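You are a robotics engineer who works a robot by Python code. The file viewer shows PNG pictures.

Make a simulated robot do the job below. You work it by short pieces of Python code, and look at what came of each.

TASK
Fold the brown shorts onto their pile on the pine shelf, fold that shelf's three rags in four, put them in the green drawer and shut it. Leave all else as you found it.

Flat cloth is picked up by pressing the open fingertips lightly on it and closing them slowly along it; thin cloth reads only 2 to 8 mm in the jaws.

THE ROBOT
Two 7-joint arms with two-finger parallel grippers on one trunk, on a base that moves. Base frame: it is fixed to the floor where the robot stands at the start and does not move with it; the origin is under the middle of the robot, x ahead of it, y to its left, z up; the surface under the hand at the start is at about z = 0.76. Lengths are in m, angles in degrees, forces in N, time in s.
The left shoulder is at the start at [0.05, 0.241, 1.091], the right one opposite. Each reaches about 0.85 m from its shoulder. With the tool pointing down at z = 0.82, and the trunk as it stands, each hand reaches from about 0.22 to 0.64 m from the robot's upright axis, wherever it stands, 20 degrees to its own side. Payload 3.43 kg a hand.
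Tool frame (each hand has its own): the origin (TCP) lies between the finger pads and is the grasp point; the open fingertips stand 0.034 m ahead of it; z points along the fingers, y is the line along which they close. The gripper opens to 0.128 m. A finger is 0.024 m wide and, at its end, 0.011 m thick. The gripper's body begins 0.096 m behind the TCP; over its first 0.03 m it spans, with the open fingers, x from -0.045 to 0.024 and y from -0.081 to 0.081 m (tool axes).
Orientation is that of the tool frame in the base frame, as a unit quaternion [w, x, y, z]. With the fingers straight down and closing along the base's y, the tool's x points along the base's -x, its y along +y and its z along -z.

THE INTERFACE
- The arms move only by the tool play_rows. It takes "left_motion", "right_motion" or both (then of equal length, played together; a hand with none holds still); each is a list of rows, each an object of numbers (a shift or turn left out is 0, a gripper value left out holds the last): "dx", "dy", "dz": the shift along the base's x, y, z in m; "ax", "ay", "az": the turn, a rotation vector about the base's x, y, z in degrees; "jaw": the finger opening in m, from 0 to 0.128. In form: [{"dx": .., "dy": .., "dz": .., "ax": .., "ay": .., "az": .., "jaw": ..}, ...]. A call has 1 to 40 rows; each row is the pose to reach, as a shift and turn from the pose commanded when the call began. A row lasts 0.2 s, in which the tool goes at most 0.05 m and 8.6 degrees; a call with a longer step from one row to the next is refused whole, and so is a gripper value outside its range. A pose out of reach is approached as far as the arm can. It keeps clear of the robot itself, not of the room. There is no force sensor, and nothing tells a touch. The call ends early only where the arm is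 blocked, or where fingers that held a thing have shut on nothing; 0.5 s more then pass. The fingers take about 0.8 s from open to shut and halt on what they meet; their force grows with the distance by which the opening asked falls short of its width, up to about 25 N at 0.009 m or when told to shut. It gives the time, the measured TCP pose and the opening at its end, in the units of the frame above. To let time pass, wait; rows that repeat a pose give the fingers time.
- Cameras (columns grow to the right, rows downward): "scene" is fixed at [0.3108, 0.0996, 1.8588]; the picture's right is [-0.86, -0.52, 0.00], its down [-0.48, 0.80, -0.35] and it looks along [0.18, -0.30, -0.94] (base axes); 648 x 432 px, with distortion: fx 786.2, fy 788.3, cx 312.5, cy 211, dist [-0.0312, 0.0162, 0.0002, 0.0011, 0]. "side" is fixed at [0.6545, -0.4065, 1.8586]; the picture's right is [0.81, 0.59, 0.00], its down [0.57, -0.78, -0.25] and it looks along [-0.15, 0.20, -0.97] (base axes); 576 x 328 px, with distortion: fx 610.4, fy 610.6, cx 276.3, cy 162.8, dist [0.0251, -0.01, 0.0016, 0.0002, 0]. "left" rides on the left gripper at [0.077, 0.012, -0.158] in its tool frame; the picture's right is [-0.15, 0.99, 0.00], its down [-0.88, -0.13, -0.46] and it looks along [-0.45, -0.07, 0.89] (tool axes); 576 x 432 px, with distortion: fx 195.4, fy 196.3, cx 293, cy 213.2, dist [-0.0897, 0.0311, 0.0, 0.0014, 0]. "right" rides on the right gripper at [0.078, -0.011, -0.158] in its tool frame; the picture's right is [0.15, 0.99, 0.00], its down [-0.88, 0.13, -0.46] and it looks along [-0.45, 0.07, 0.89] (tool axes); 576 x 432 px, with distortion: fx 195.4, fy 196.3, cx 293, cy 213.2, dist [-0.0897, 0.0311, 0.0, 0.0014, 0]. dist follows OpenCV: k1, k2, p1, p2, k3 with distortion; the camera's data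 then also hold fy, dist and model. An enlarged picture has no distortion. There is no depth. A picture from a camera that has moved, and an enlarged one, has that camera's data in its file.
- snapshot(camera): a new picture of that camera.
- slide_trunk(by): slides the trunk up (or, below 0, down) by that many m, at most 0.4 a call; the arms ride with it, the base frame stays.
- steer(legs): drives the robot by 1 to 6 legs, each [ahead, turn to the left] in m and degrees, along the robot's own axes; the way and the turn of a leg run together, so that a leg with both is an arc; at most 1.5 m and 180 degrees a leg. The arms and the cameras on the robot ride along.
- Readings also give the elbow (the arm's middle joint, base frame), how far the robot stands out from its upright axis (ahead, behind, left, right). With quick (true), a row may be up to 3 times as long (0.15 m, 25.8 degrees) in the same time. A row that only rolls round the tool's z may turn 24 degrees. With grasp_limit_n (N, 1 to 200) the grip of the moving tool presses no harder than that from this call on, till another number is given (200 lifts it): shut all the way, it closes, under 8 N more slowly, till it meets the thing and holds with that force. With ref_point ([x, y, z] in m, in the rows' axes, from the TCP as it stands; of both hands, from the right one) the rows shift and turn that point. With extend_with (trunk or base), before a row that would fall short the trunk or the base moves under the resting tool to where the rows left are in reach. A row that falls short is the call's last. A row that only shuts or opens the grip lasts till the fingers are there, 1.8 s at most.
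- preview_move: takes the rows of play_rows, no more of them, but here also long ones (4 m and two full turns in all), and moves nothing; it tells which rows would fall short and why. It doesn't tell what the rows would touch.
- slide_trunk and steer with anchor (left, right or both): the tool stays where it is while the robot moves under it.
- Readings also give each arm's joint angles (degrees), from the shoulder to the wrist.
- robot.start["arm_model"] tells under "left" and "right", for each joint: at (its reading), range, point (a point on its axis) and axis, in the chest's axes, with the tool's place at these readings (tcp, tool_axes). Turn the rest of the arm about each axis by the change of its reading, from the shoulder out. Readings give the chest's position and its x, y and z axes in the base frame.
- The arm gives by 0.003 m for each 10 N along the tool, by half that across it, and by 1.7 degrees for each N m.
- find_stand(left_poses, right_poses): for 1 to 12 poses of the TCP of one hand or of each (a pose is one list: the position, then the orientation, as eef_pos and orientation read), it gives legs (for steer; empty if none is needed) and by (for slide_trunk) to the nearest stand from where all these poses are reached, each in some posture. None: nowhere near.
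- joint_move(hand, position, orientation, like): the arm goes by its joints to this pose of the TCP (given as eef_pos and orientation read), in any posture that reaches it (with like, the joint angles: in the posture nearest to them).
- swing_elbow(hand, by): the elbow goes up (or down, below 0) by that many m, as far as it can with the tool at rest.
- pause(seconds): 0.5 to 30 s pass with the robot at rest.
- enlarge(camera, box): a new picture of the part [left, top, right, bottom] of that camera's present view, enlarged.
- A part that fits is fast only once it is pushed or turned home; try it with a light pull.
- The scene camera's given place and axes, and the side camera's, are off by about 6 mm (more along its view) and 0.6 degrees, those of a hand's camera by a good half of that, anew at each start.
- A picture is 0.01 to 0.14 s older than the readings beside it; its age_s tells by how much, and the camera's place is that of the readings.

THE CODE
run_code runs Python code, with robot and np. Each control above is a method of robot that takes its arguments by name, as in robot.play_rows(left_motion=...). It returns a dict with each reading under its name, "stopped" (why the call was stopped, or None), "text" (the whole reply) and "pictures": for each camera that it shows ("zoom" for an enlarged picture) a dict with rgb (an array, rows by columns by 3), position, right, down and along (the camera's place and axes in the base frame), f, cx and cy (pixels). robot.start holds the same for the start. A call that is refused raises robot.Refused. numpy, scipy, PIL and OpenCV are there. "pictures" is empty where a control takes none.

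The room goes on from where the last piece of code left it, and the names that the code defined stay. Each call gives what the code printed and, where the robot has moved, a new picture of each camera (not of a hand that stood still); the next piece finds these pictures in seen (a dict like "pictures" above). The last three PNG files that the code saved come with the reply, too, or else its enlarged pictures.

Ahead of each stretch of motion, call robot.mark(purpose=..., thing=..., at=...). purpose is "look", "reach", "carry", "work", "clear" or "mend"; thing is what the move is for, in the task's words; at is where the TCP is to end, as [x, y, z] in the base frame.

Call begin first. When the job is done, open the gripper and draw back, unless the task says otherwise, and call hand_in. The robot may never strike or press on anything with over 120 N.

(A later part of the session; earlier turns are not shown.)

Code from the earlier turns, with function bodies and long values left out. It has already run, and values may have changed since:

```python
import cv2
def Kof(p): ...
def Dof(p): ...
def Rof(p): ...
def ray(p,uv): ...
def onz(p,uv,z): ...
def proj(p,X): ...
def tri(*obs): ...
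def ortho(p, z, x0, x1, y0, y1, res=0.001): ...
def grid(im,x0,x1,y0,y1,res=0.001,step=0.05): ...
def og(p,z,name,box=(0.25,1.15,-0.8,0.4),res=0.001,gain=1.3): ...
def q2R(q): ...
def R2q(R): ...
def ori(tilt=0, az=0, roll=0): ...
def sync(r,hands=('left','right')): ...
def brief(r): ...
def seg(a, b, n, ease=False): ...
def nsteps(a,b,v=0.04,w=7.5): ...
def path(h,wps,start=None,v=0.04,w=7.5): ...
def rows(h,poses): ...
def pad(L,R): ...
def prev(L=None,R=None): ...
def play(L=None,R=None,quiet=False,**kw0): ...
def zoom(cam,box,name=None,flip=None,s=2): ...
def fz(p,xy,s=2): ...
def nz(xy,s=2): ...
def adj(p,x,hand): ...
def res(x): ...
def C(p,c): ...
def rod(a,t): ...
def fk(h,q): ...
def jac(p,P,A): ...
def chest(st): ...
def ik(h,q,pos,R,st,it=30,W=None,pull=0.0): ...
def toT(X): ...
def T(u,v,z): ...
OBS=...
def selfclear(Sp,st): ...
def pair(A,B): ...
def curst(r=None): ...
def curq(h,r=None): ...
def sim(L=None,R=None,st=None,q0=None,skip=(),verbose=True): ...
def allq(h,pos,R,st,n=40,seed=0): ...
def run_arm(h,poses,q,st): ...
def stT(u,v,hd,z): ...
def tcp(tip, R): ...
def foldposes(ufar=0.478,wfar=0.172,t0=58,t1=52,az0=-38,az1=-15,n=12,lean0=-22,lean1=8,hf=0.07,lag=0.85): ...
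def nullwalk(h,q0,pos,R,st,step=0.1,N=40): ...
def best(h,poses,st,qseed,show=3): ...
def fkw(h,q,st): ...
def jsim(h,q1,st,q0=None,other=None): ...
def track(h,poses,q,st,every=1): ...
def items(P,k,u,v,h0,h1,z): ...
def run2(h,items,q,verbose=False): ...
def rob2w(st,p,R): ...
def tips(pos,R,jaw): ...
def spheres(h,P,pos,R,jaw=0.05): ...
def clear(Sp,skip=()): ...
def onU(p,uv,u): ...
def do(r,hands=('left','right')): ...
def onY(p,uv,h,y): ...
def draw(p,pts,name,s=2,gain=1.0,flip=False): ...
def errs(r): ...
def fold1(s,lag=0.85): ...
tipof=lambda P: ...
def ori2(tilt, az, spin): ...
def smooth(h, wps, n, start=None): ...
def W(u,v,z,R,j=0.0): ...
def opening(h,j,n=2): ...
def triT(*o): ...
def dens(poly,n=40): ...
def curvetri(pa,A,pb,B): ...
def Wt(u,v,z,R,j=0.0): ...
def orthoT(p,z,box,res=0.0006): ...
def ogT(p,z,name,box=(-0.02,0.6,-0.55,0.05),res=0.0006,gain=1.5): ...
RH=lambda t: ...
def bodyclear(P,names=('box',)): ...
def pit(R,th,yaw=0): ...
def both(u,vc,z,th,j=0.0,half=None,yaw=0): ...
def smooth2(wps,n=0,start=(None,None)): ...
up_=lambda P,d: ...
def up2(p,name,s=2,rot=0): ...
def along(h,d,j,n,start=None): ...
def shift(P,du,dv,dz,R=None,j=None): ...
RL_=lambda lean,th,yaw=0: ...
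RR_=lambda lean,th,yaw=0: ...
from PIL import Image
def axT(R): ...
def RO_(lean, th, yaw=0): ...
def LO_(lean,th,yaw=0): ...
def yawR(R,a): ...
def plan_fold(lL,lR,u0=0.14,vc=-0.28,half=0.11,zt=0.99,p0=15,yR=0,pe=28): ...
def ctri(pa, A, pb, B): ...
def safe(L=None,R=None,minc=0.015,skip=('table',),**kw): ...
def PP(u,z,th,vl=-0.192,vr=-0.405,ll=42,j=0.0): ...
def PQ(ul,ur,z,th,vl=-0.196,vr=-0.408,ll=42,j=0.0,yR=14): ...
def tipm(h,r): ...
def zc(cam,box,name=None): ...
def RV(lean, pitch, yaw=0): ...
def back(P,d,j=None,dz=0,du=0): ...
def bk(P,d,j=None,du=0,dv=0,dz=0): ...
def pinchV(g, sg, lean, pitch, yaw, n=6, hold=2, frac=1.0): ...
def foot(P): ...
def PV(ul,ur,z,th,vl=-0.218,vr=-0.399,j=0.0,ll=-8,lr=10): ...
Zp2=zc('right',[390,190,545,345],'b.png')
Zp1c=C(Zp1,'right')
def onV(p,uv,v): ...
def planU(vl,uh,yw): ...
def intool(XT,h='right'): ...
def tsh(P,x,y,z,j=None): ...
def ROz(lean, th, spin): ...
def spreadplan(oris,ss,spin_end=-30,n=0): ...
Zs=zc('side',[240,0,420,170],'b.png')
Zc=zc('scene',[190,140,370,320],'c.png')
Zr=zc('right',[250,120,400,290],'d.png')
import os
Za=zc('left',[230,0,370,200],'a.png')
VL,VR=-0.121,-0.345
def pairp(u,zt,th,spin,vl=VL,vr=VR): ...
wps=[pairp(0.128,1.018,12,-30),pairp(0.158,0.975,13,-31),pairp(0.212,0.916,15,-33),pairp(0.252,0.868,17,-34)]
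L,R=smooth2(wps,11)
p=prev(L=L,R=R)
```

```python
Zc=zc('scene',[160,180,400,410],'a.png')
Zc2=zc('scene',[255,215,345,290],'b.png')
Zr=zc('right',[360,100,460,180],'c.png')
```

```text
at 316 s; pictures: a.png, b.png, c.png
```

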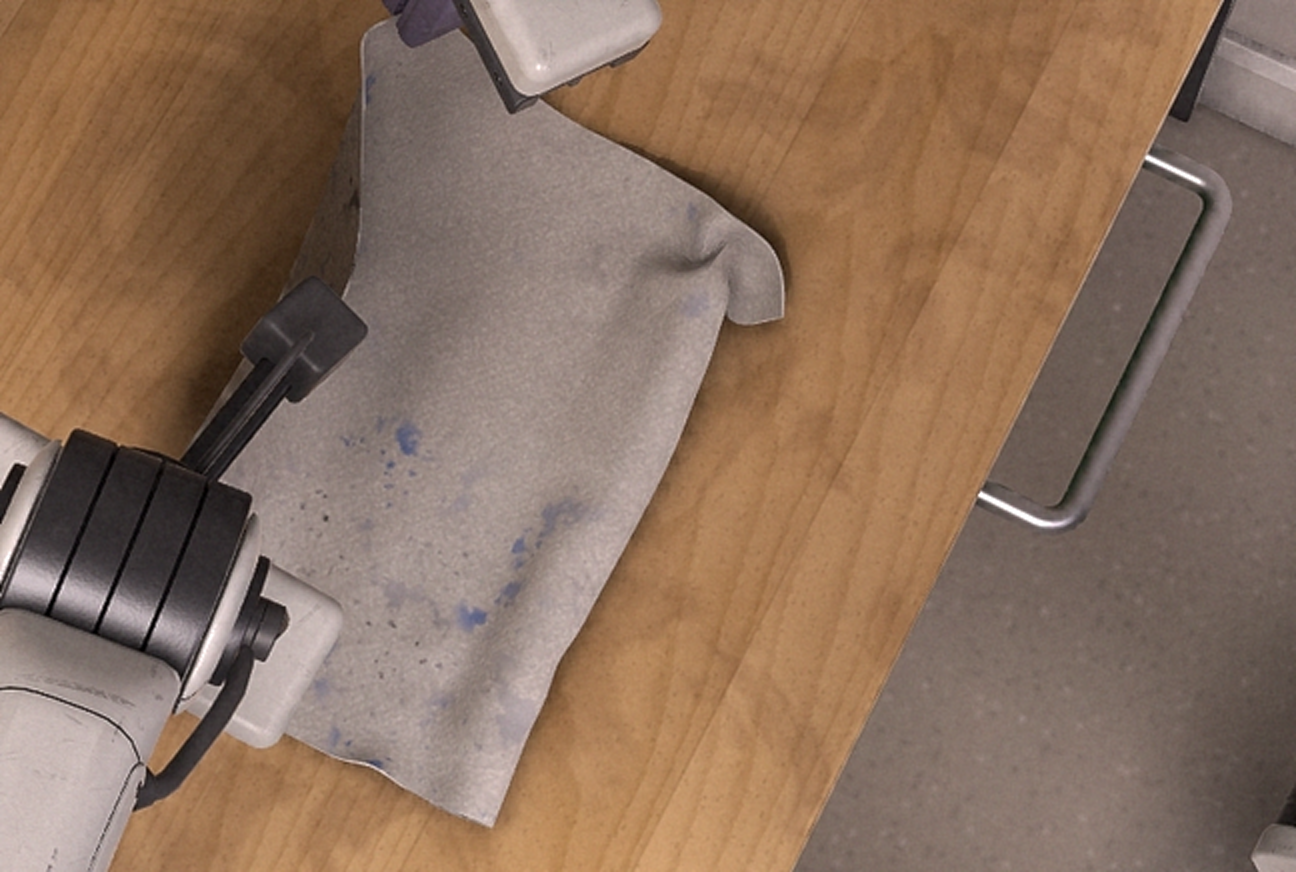

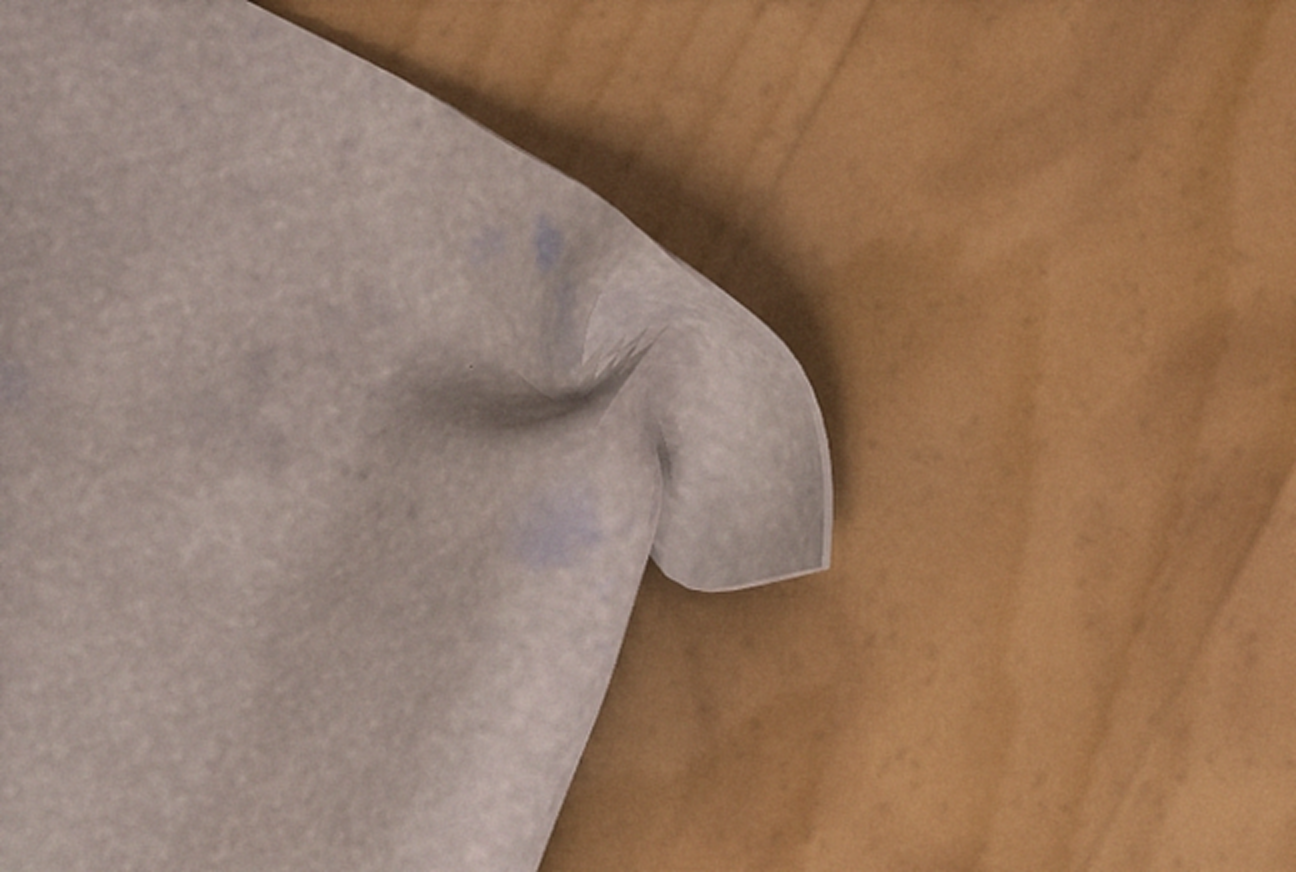

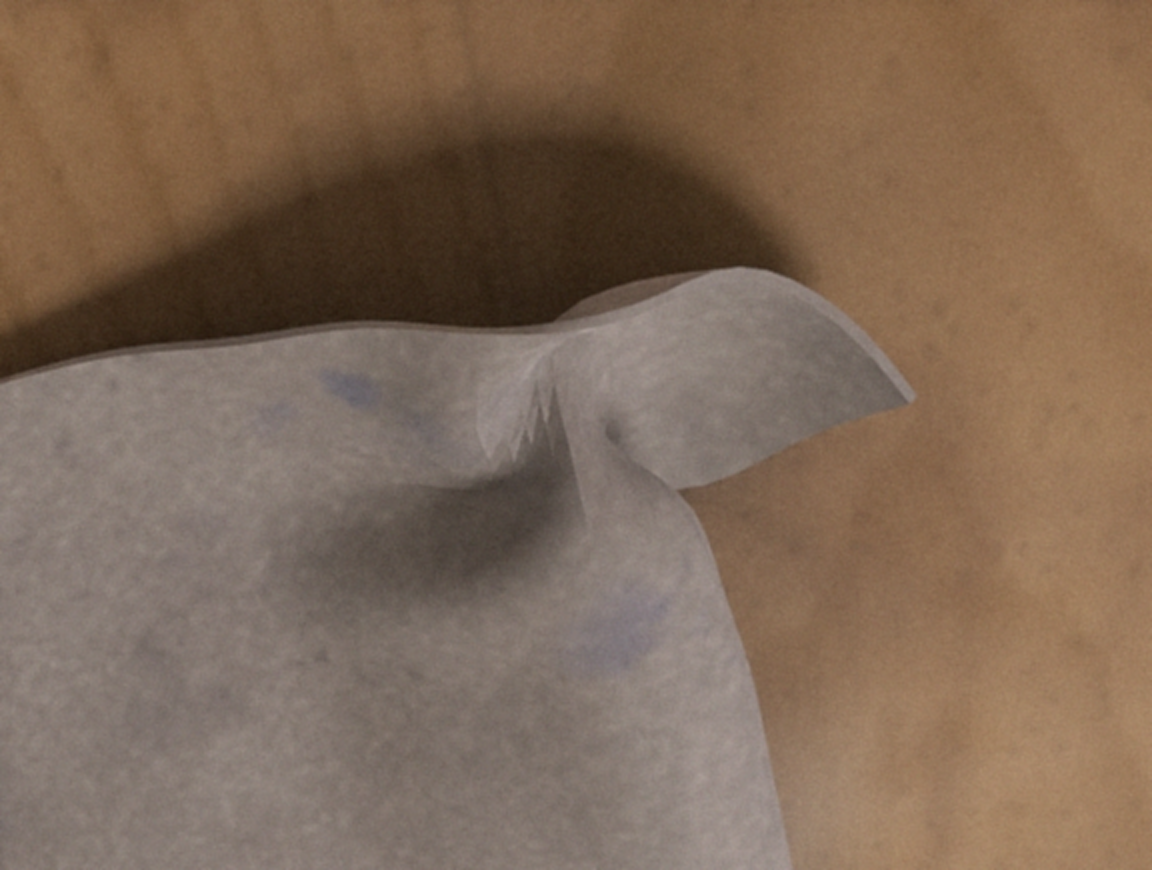

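```python
for p in [(492,826),(560,660),(625,550),(680,440),(722,320),(783,318),(700,185),(600,135),(380,768),(290,735)]:
    print(p,toT(onz(Zc,nz(p),0.763)).round(3))
print('corner',triT((Zc2,nz((829,568))),(Zr,nz((914,399)))))
print('pleat top',triT((Zc2,nz((665,330))),(Zr,nz((555,345)))))
print('blue',triT((Zc2,nz((548,243))),(Zr,nz((352,390)))), triT((Zc2,nz((555,525))),(Zr,nz((615,630)))))
ctri(Zr,[(100,358),(250,335),(380,323),(520,328),(620,315),(740,268),(830,310)],Zc2,[(250,0),(420,90),(590,190),(680,265),(780,340),(825,430),(829,568)])
```

```text
(492, 826) [ 0.105 -0.11   0.763]
(560, 660) [ 0.111 -0.174  0.763]
(625, 550) [ 0.108 -0.22   0.763]
(680, 440) [ 0.109 -0.267  0.763]
(722, 320) [ 0.117 -0.315  0.763]
(783, 318) [ 0.096 -0.327  0.763]
(700, 185) [ 0.149 -0.36   0.763]
(600, 135) [ 0.193 -0.361  0.763]
(380, 768) [ 0.15  -0.11   0.763]
(290, 735) [ 0.185 -0.106  0.763]
corner (array([ 0.093 , -0.3232,  0.7794]), array([0.0012, 0.0012]))
pleat top (array([ 0.1243, -0.342 ,  0.7781]), array([0.0019, 0.0019]))
blue (array([ 0.1433, -0.3455,  0.7764]), array([0.0011, 0.0011])) (array([ 0.1242, -0.3111,  0.7861]), array([0.0012, 0.0012]))
(100, 358) [ 0.167 -0.358  0.767] 0.0001
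(250, 335) [ 0.151 -0.355  0.772] 0.0
(380, 323) [ 0.138 -0.352  0.777] 0.0
(520, 328) [ 0.126 -0.348  0.784] 0.0001
(620, 315) [ 0.118 -0.345  0.785] 0.0
(740, 268) [ 0.104 -0.341  0.77 ] 0.0004
(830, 310) [ 0.101 -0.337  0.785] 0.0012
at 316 s; pictures: none, as the robot has not moved
```

```python
VL=-0.118
wps=[pairp(0.21,0.925,15,-33),pairp(0.145,0.995,12,-30),pairp(0.075,1.035,10,-27)]
L,R=smooth2(wps,9)
safe(L=L,R=R,minc=0.015); p=prev(L=L,R=R)
assert 'every row is in reach' in p['text']
robot.mark(purpose='mend',thing='white rag',at=list(L[-1][0]))
r=play(L=L,R=R)
Za=zc('left',[230,0,370,200],'a.png')
Zs=zc('side',[200,0,380,170],'b.png')
Zc=zc('scene',[240,160,420,340],'c.png')
```

```text
{'l.shelf': (0.035, 1), 'r.lim': (3.681, 0), 'r.shelf': (0.032, 1)} n 9
  q {'left': array([ 117.,   36., -106.,  132.,  -84.,   72.,    6.]), 'right': array([  96.,   41.,  -80.,  130.,  -88.,   97., -156.])}
every row is in reach
t 318.5 stopped None base [0.092, -0.0794, 1.5] chest [0.089, -0.0802, 1.2265] out [0.4, 0.28, 0.47, 0.49]
  left [0.4273, 0.0258, 1.0458] z_t [ 0.18 -0.07 -0.98] gap 0.0021 elbow [0.362, 0.334, 1.346] q [118.4, 35.9, -106.8, 132.2, -83.1, 71.6, 6.1]
  right [0.4454, -0.2014, 1.0665] z_t [ 0.17  0.02 -0.98] gap 0.0018 elbow [0.395, -0.503, 1.256] q [96.0, 41.1, -80.1, 130.4, -87.7, 96.8, -156.6]
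at 320 s; pictures: scene, right, left, side, a.png, b.png, c.png
```

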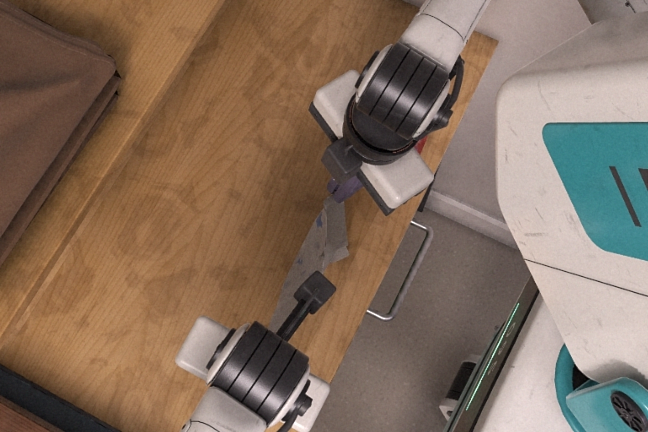

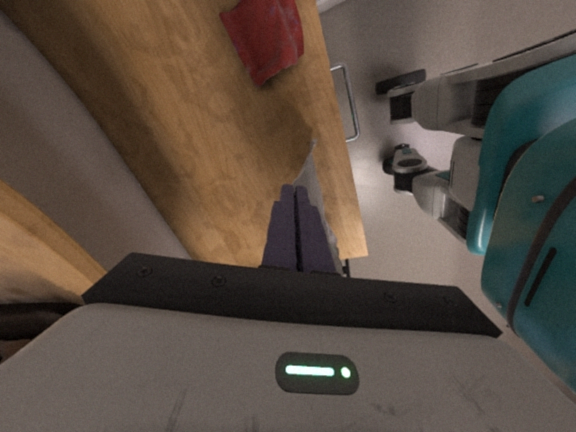

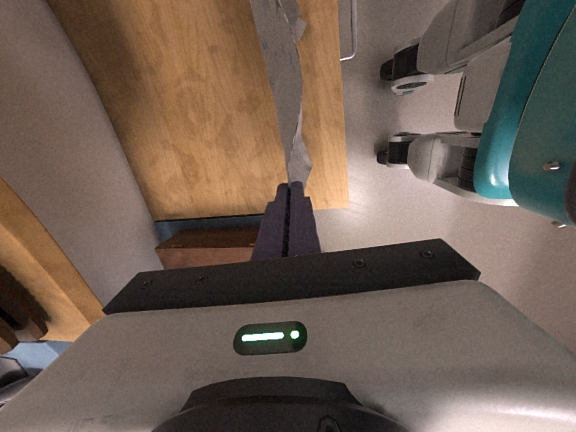

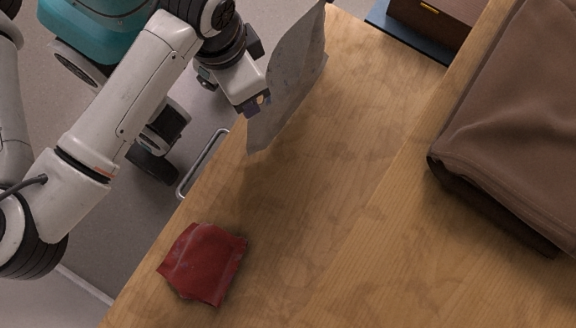

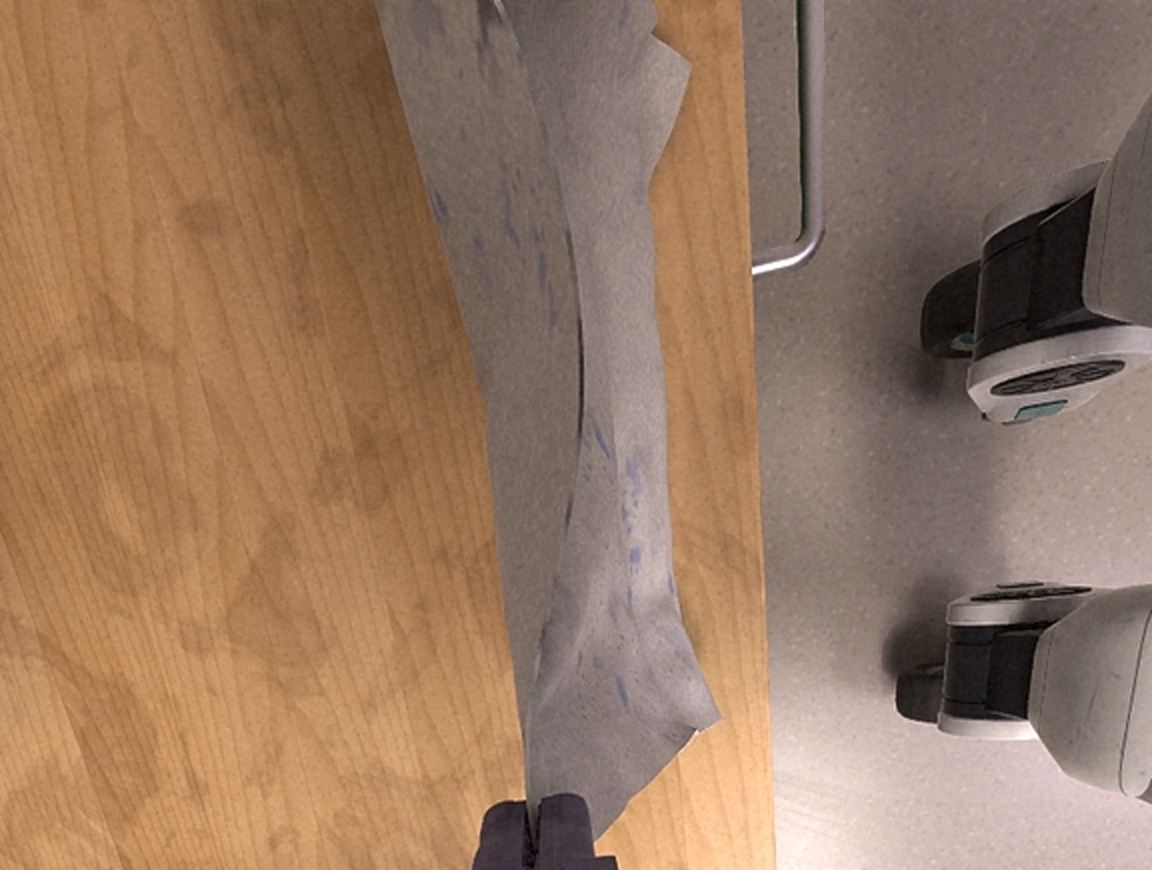

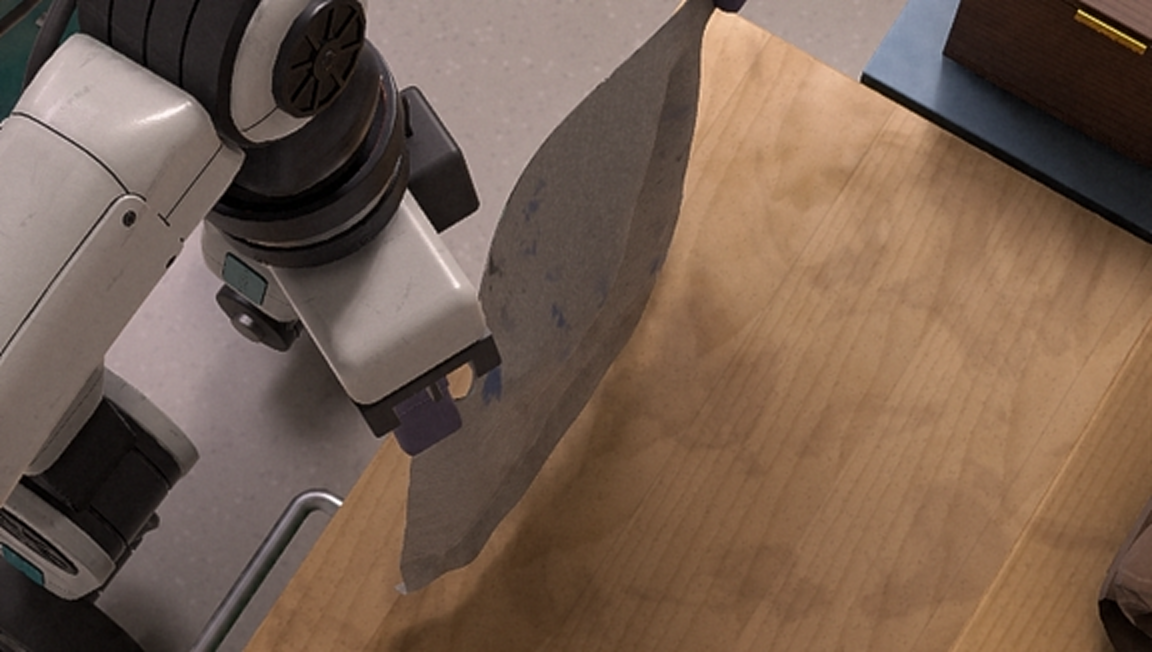

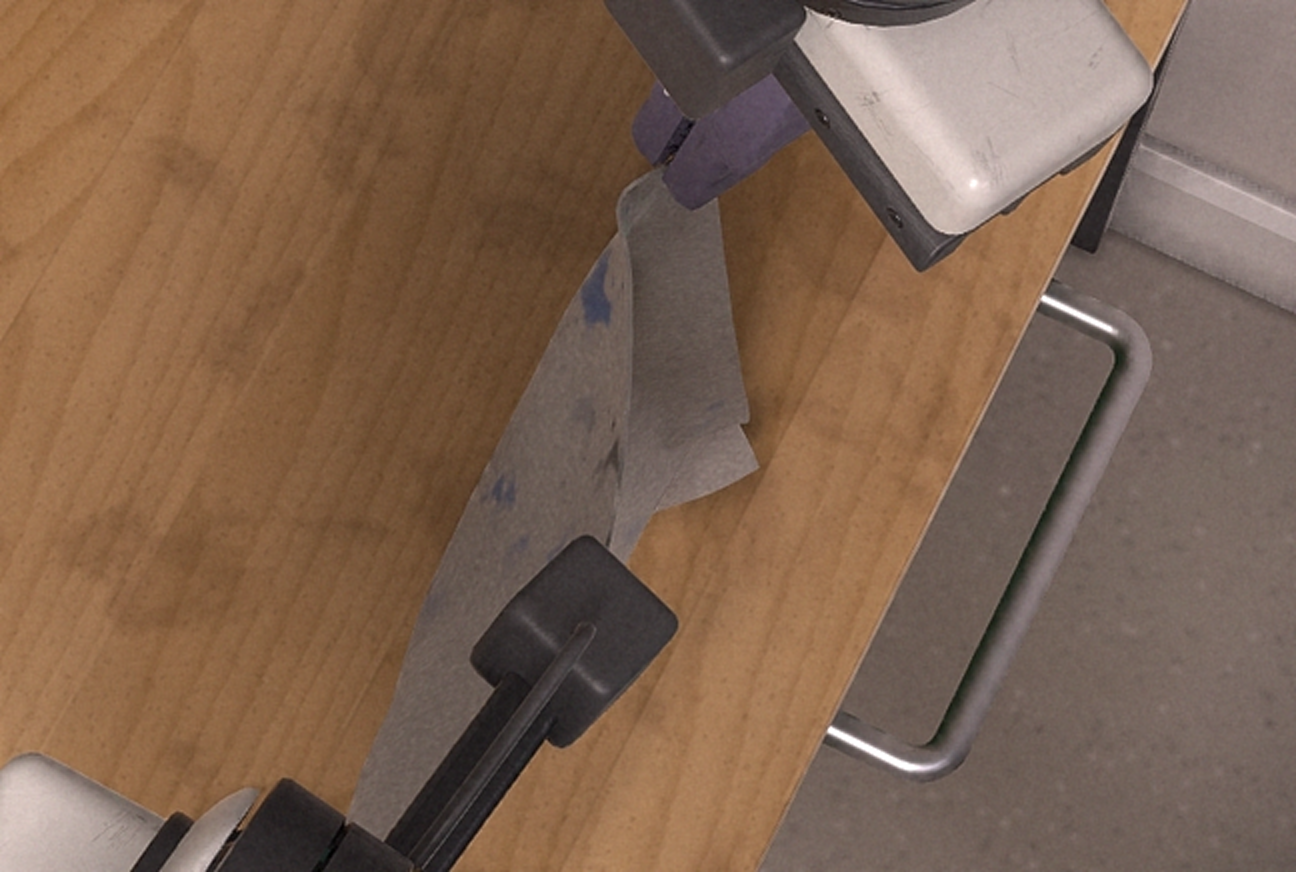

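```python
wps=[pairp(0.088,1.011,11,-28),pairp(0.135,0.987,12,-30),pairp(0.185,0.955,14,-32),pairp(0.228,0.912,16,-34),pairp(0.256,0.868,17,-35)]
L,R=smooth2(wps,13)
safe(L=L,R=R,minc=0.015); p=prev(L=L,R=R)
assert 'every row is in reach' in p['text']
robot.mark(purpose='work',thing='white rag',at=list(L[-1][0]))
r=play(L=L,R=R)
Zc=zc('scene',[160,180,400,410],'a.png')
Zc2=zc('scene',[255,215,345,290],'b.png')
Zr=zc('right',[360,100,460,180],'c.png')
```

```text
{'l.shelf': (0.029, 9), 'r.lim': (2.904, 12), 'r.shelf': (0.027, 10)} n 13
  q {'left': array([  95.,   26., -120.,   97., -107.,   53.,   -9.]), 'right': array([  78.,   31.,  -94.,   96., -117.,   74., -169.])}
every row is in reach
t 325.5 stopped None base [0.092, -0.0794, 1.5] chest [0.0887, -0.0801, 1.2258] out [0.57, 0.28, 0.44, 0.45]
  left [0.6035, 0.0395, 0.8773] z_t [ 0.3  -0.06 -0.95] gap 0.0021 elbow [0.414, 0.294, 1.239] q [94.6, 26.8, -119.1, 97.3, -107.3, 53.9, -9.1]
  right [0.6221, -0.1869, 0.8984] z_t [ 0.29  0.02 -0.96] gap 0.0018 elbow [0.419, -0.456, 1.173] q [79.3, 31.2, -94.2, 95.4, -115.7, 73.9, -169.3]
at 326 s; pictures: scene, right, left, side, a.png, b.png, c.png
```

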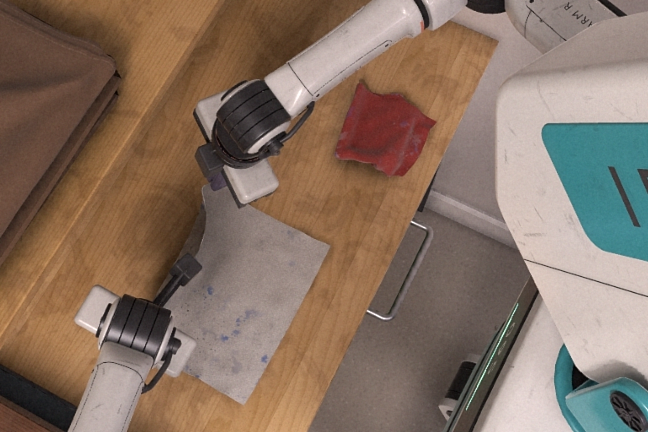

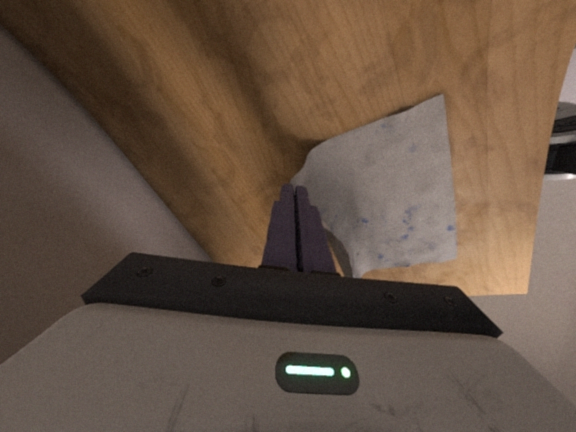

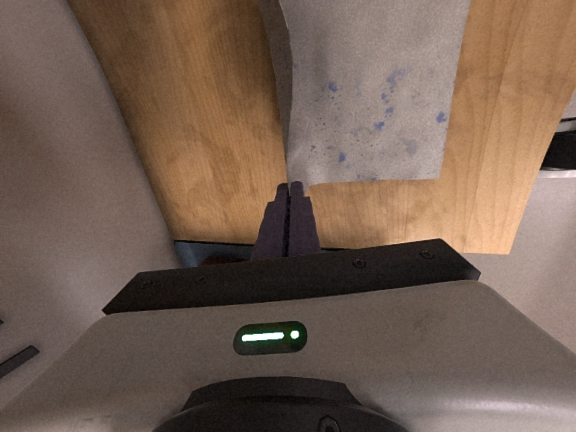

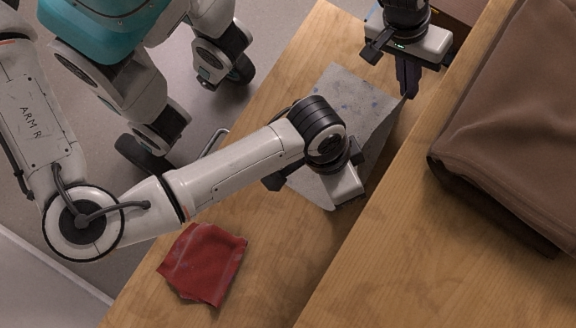

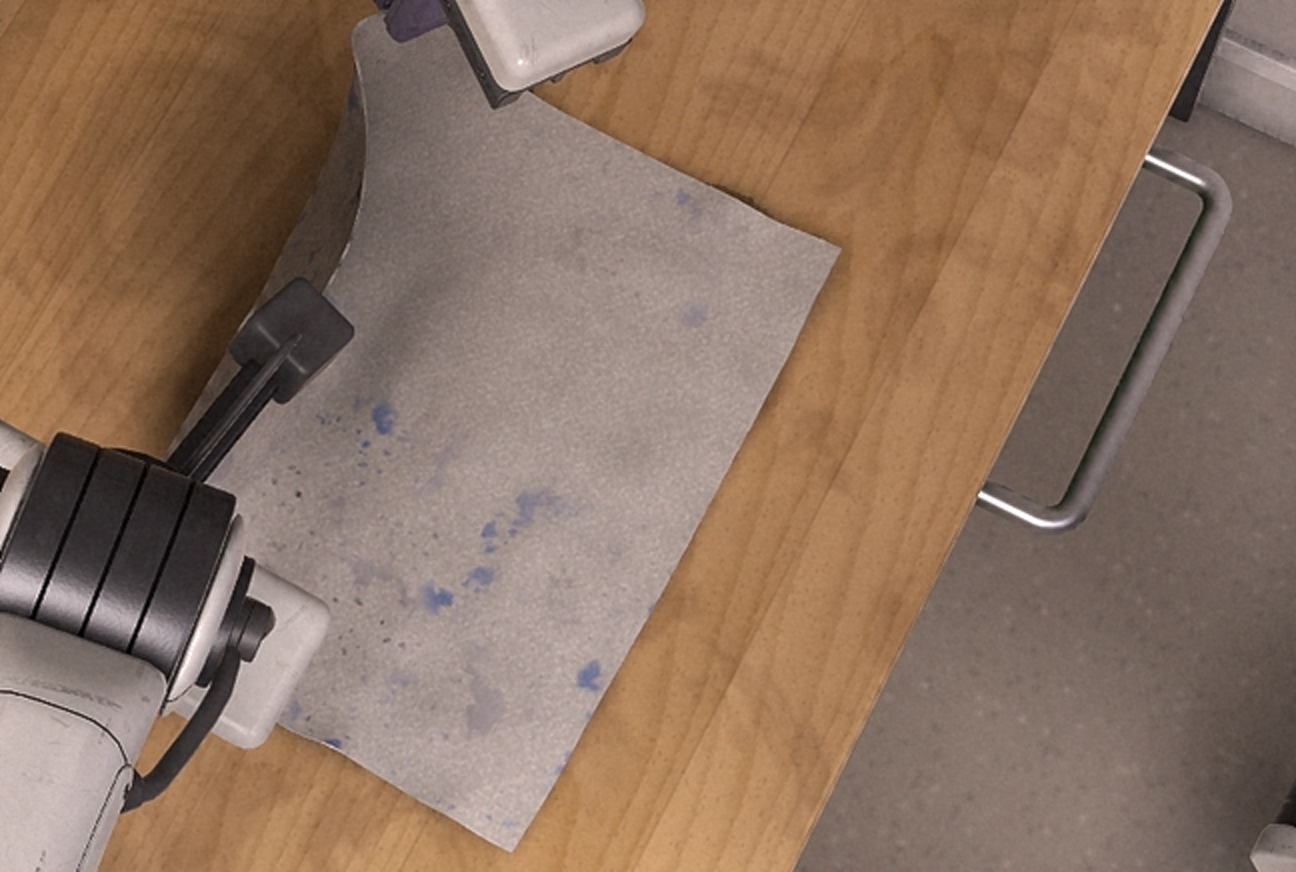

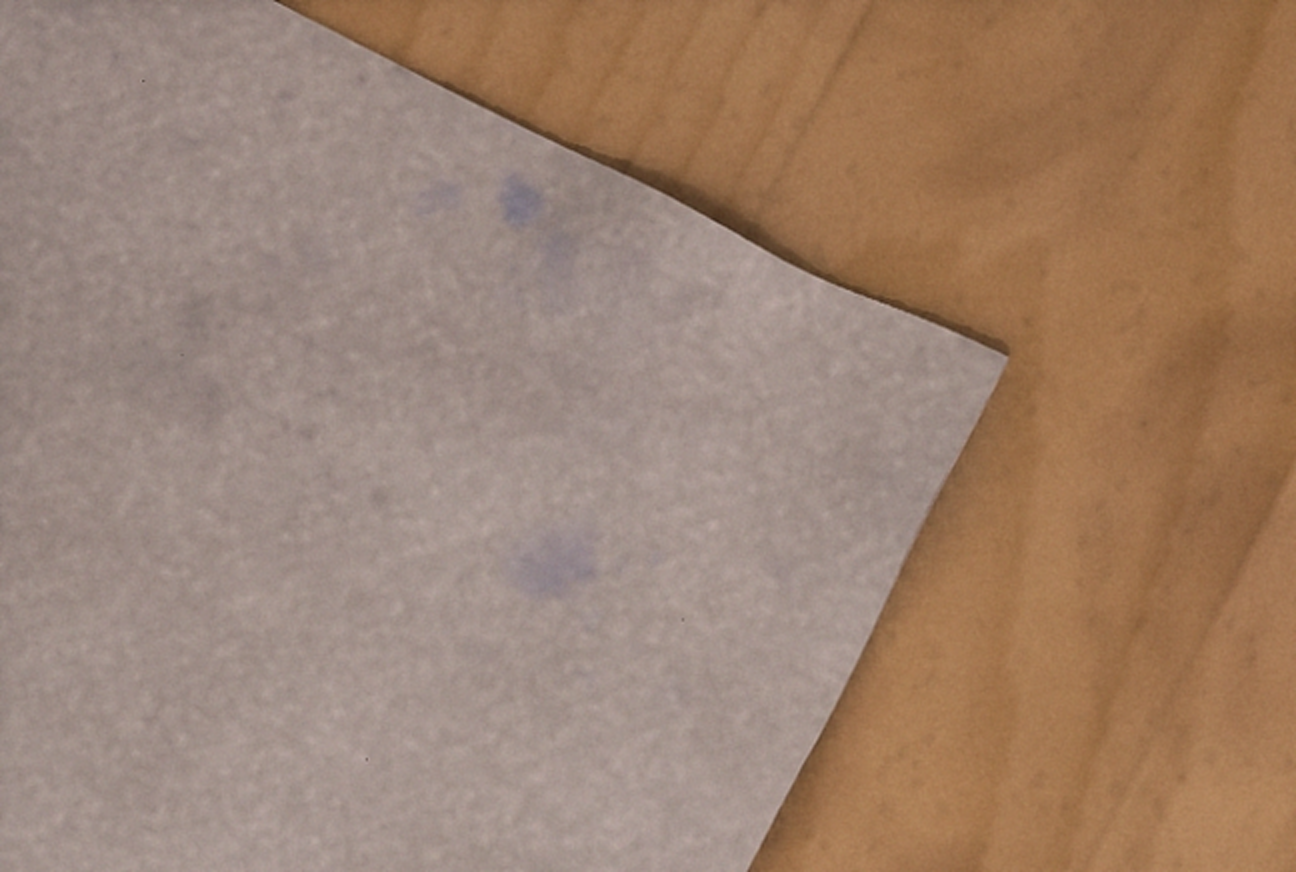

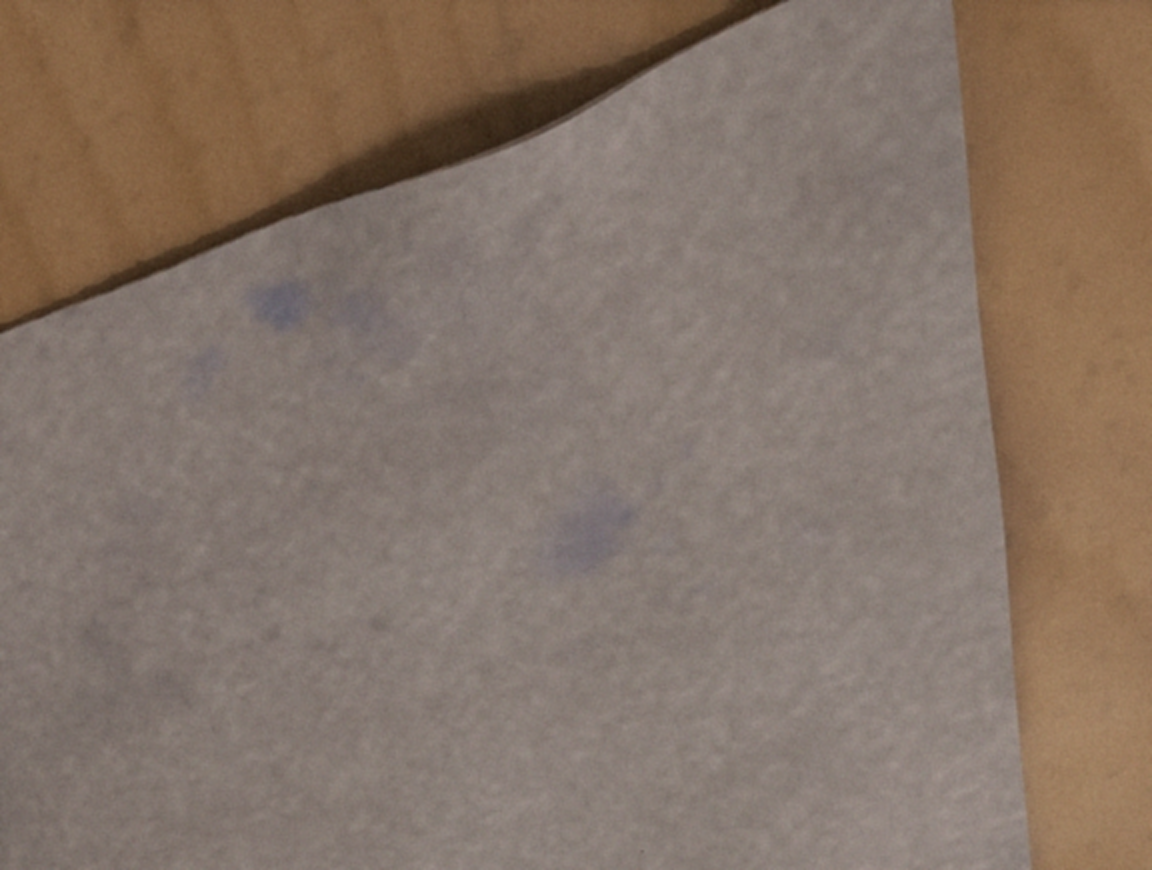

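```python
for p in [(512,851),(841,247),(680,560),(530,95),(290,730)]:
    print(p,toT(onz(Zc,nz(p),0.762)).round(3))
sl=C(robot.snapshot(camera='left')['pictures']['left'],'left'); sr=C(robot.snapshot(camera='right')['pictures']['right'],'right')
print(toT(onz(sl,(439.5,178),0.762)).round(3), toT(onz(sr,(444,94.5),0.762)).round(3), toT(onz(sr,(457,259),0.762)).round(3))
```

```text
(512, 851) [ 0.094 -0.106  0.762]
(841, 247) [ 0.089 -0.362  0.762]
(680, 560) [ 0.089 -0.226  0.762]
(530, 95) [ 0.226 -0.363  0.762]
(290, 730) [ 0.186 -0.107  0.762]
[ 0.092 -0.108  0.762] [ 0.084 -0.36   0.762] [ 0.091 -0.101  0.762]
at 326 s; pictures: none, as the robot has not moved
```

```python
def pr2(ul,zl,ur,zr,th,spin,vl=-0.117,vr=-0.347): return (W(ul,vl,zl,RL_(3,th,0),0),W(ur,vr,zr,ROz(0,th,spin),0))
wps=[pr2(0.214,0.849,0.21,0.870,20,-32),pr2(0.174,0.834,0.162,0.852,24,-28),pr2(0.142,0.804,0.122,0.815,29,-25),pr2(0.127,0.777,0.102,0.777,32,-22,-0.116,-0.348)]
L,R=smooth2(wps,9)
safe(L=L,R=R,minc=0.015); p=prev(L=L,R=R)
assert 'every row is in reach' in p['text']
robot.mark(purpose='work',thing='white rag',at=list(L[-1][0]))
r=play(L=L,R=R)
Zc=zc('scene',[160,180,400,410],'a.png')
Zs=zc('side',[220,30,440,230],'b.png')
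```

```text
{'l.lim': (7.641, 8), 'r.step': (-27.562, 8), 'r.lim': (4.344, 8)} n 9
  q {'left': array([  81.,   23., -130.,  122., -156.,   74.,   36.]), 'right': array([  86.,   25., -139.,  127., -160.,   72., -120.])}
every row is in reach
t 327.9 stopped None base [0.092, -0.0794, 1.5] chest [0.089, -0.0802, 1.2252] out [0.41, 0.28, 0.42, 0.48]
  left [0.4667, 0.0324, 0.8068] z_t [ 0.53 -0.01 -0.85] gap 0.0021 elbow [0.415, 0.277, 1.1679] q [81.2, 23.1, -130.4, 122.5, -155.4, 74.2, 36.6]
  right [0.4608, -0.2026, 0.8074] z_t [ 0.53  0.04 -0.85] gap 0.0018 elbow [0.384, -0.488, 1.119] q [67.7, 37.3, -118.0, 126.8, -163.7, 78.1, -140.3]
at 328 s; pictures: scene, right, left, side, a.png, b.png
```

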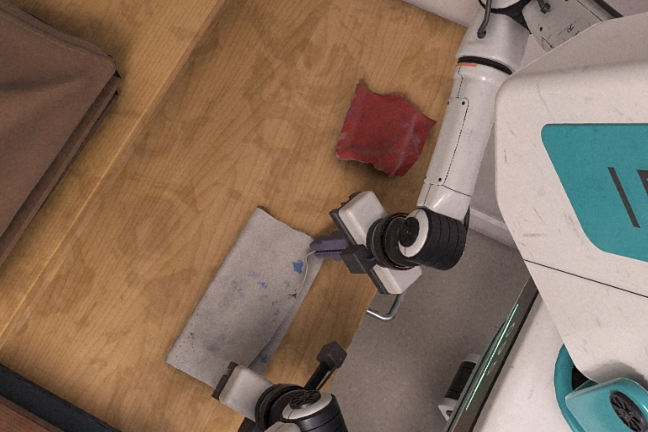

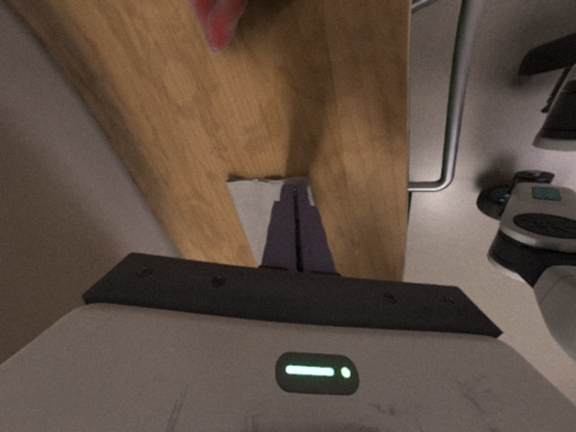

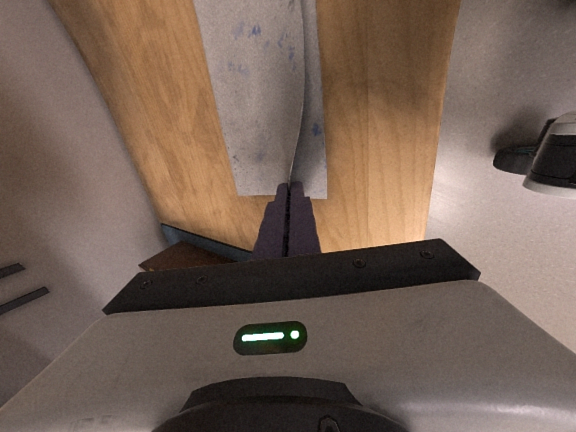

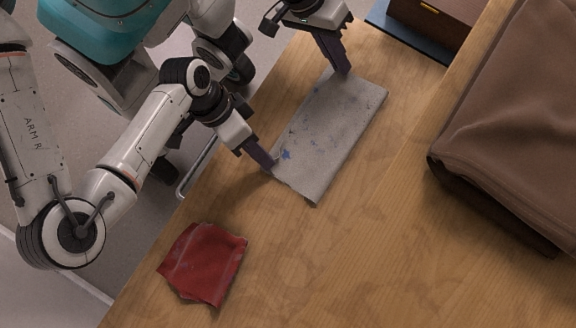

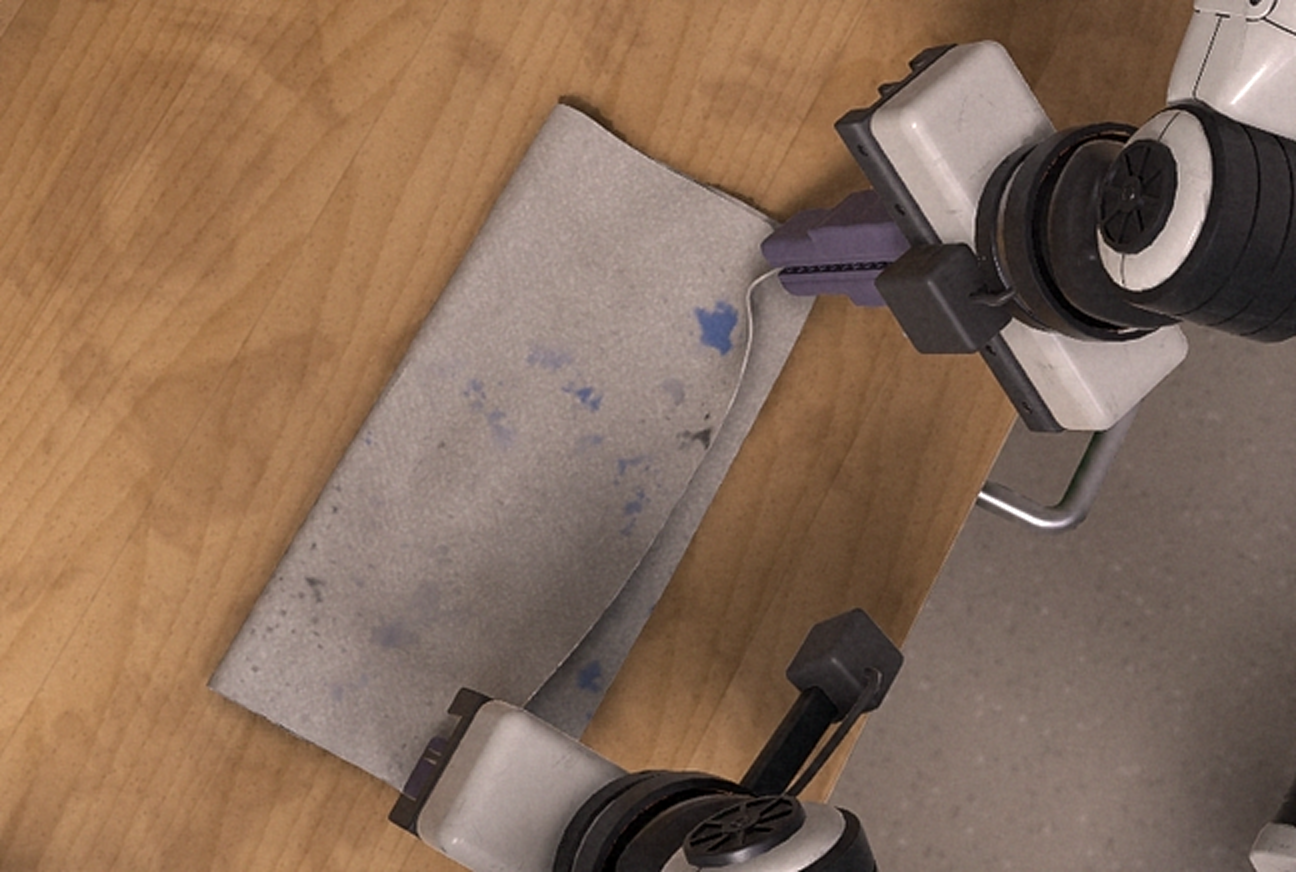

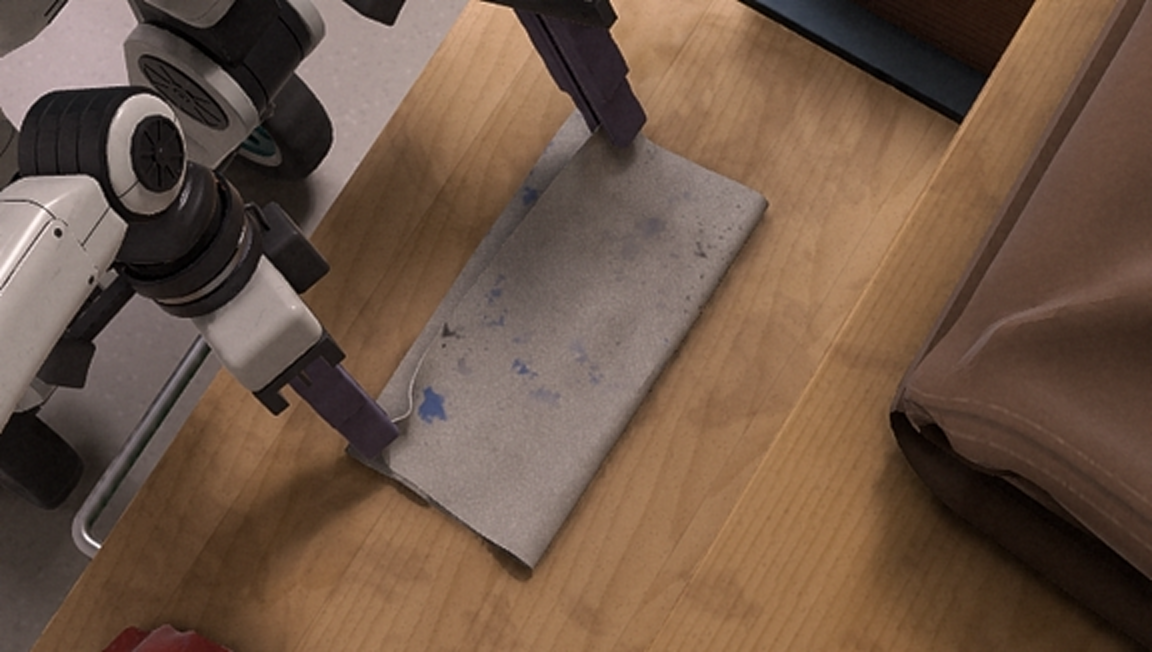

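```python
for p in [(208,686),(561,102),(385,390)]:
    print(p,toT(onz(Zc,nz(p),0.766)).round(3))
for p in [(680,560),(805,315),(590,720)]:
    print(p,toT(onz(Zc,nz(p),0.762)).round(3))
```

```text
(208, 686) [ 0.22  -0.107  0.766]
(561, 102) [ 0.212 -0.365  0.766]
(385, 390) [ 0.217 -0.233  0.766]
(680, 560) [ 0.089 -0.226  0.762]
(805, 315) [ 0.089 -0.332  0.762]
(590, 720) [ 0.091 -0.159  0.762]
at 328 s; pictures: none, as the robot has not moved
```

```python
Image.fromarray(cv2.resize(Zp1c['rgb'],None,fx=2,fy=2,interpolation=cv2.INTER_CUBIC)).save('a.png')
Image.fromarray(cv2.resize(Zp2['rgb'],None,fx=2,fy=2,interpolation=cv2.INTER_CUBIC)).save('b.png')
for Z in (Zp1c,Zp2): print(toT(Z['position']).round(3), np.round(Z['along'],2), proj(Z,T(0.308,-0.726,1.152))*2)
for cam in ['scene','side']:
    s=C(robot.snapshot(camera=cam)['pictures'][cam],cam); print(cam,proj(s,T(0.308,-0.726,1.152)))
print(OBS)
```

```text
[ 0.373 -0.314  1.345] [-0.19 -0.65 -0.74] [[475.4805 796.7039]]
[ 0.309 -0.439  1.366] [ 0.47 -0.04 -0.88] [[888.0738 804.1398]]
scene [[ 308.1257 -196.5543]]
side [[235.7264 472.5405]]
{'table': ([0, -0.8, 0.62], [0.6, 0, 0.76]), 'shelf': ([0.282, -0.8, 1.1], [0.6, 0.01, 1.12]), 'wallR': ([-2, -2, 0], [2, -0.797, 3]), 'wallB': ([0.6, -2, 0], [2, 2, 3]), 'box': ([0.116, 0.026, 0.6], [0.48, 0.2, 0.891]), 'blueshelf': ([0.36, 0.01, 1.04], [0.6, 0.9, 1.17]), 'pile': ([0.305, -0.34, 1.11], [0.58, -0.02, 1.185]), 'handle': ([-0.04, -0.485, 0.68], [0, -0.315, 0.7]), 'purple': ([0.3, -0.79, 1.11], [0.45, -0.63, 1.175]), 'red': ([0.03, -0.625, 0.76], [0.17, -0.485, 0.797])}
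at 328 s; pictures: a.png, b.png
```

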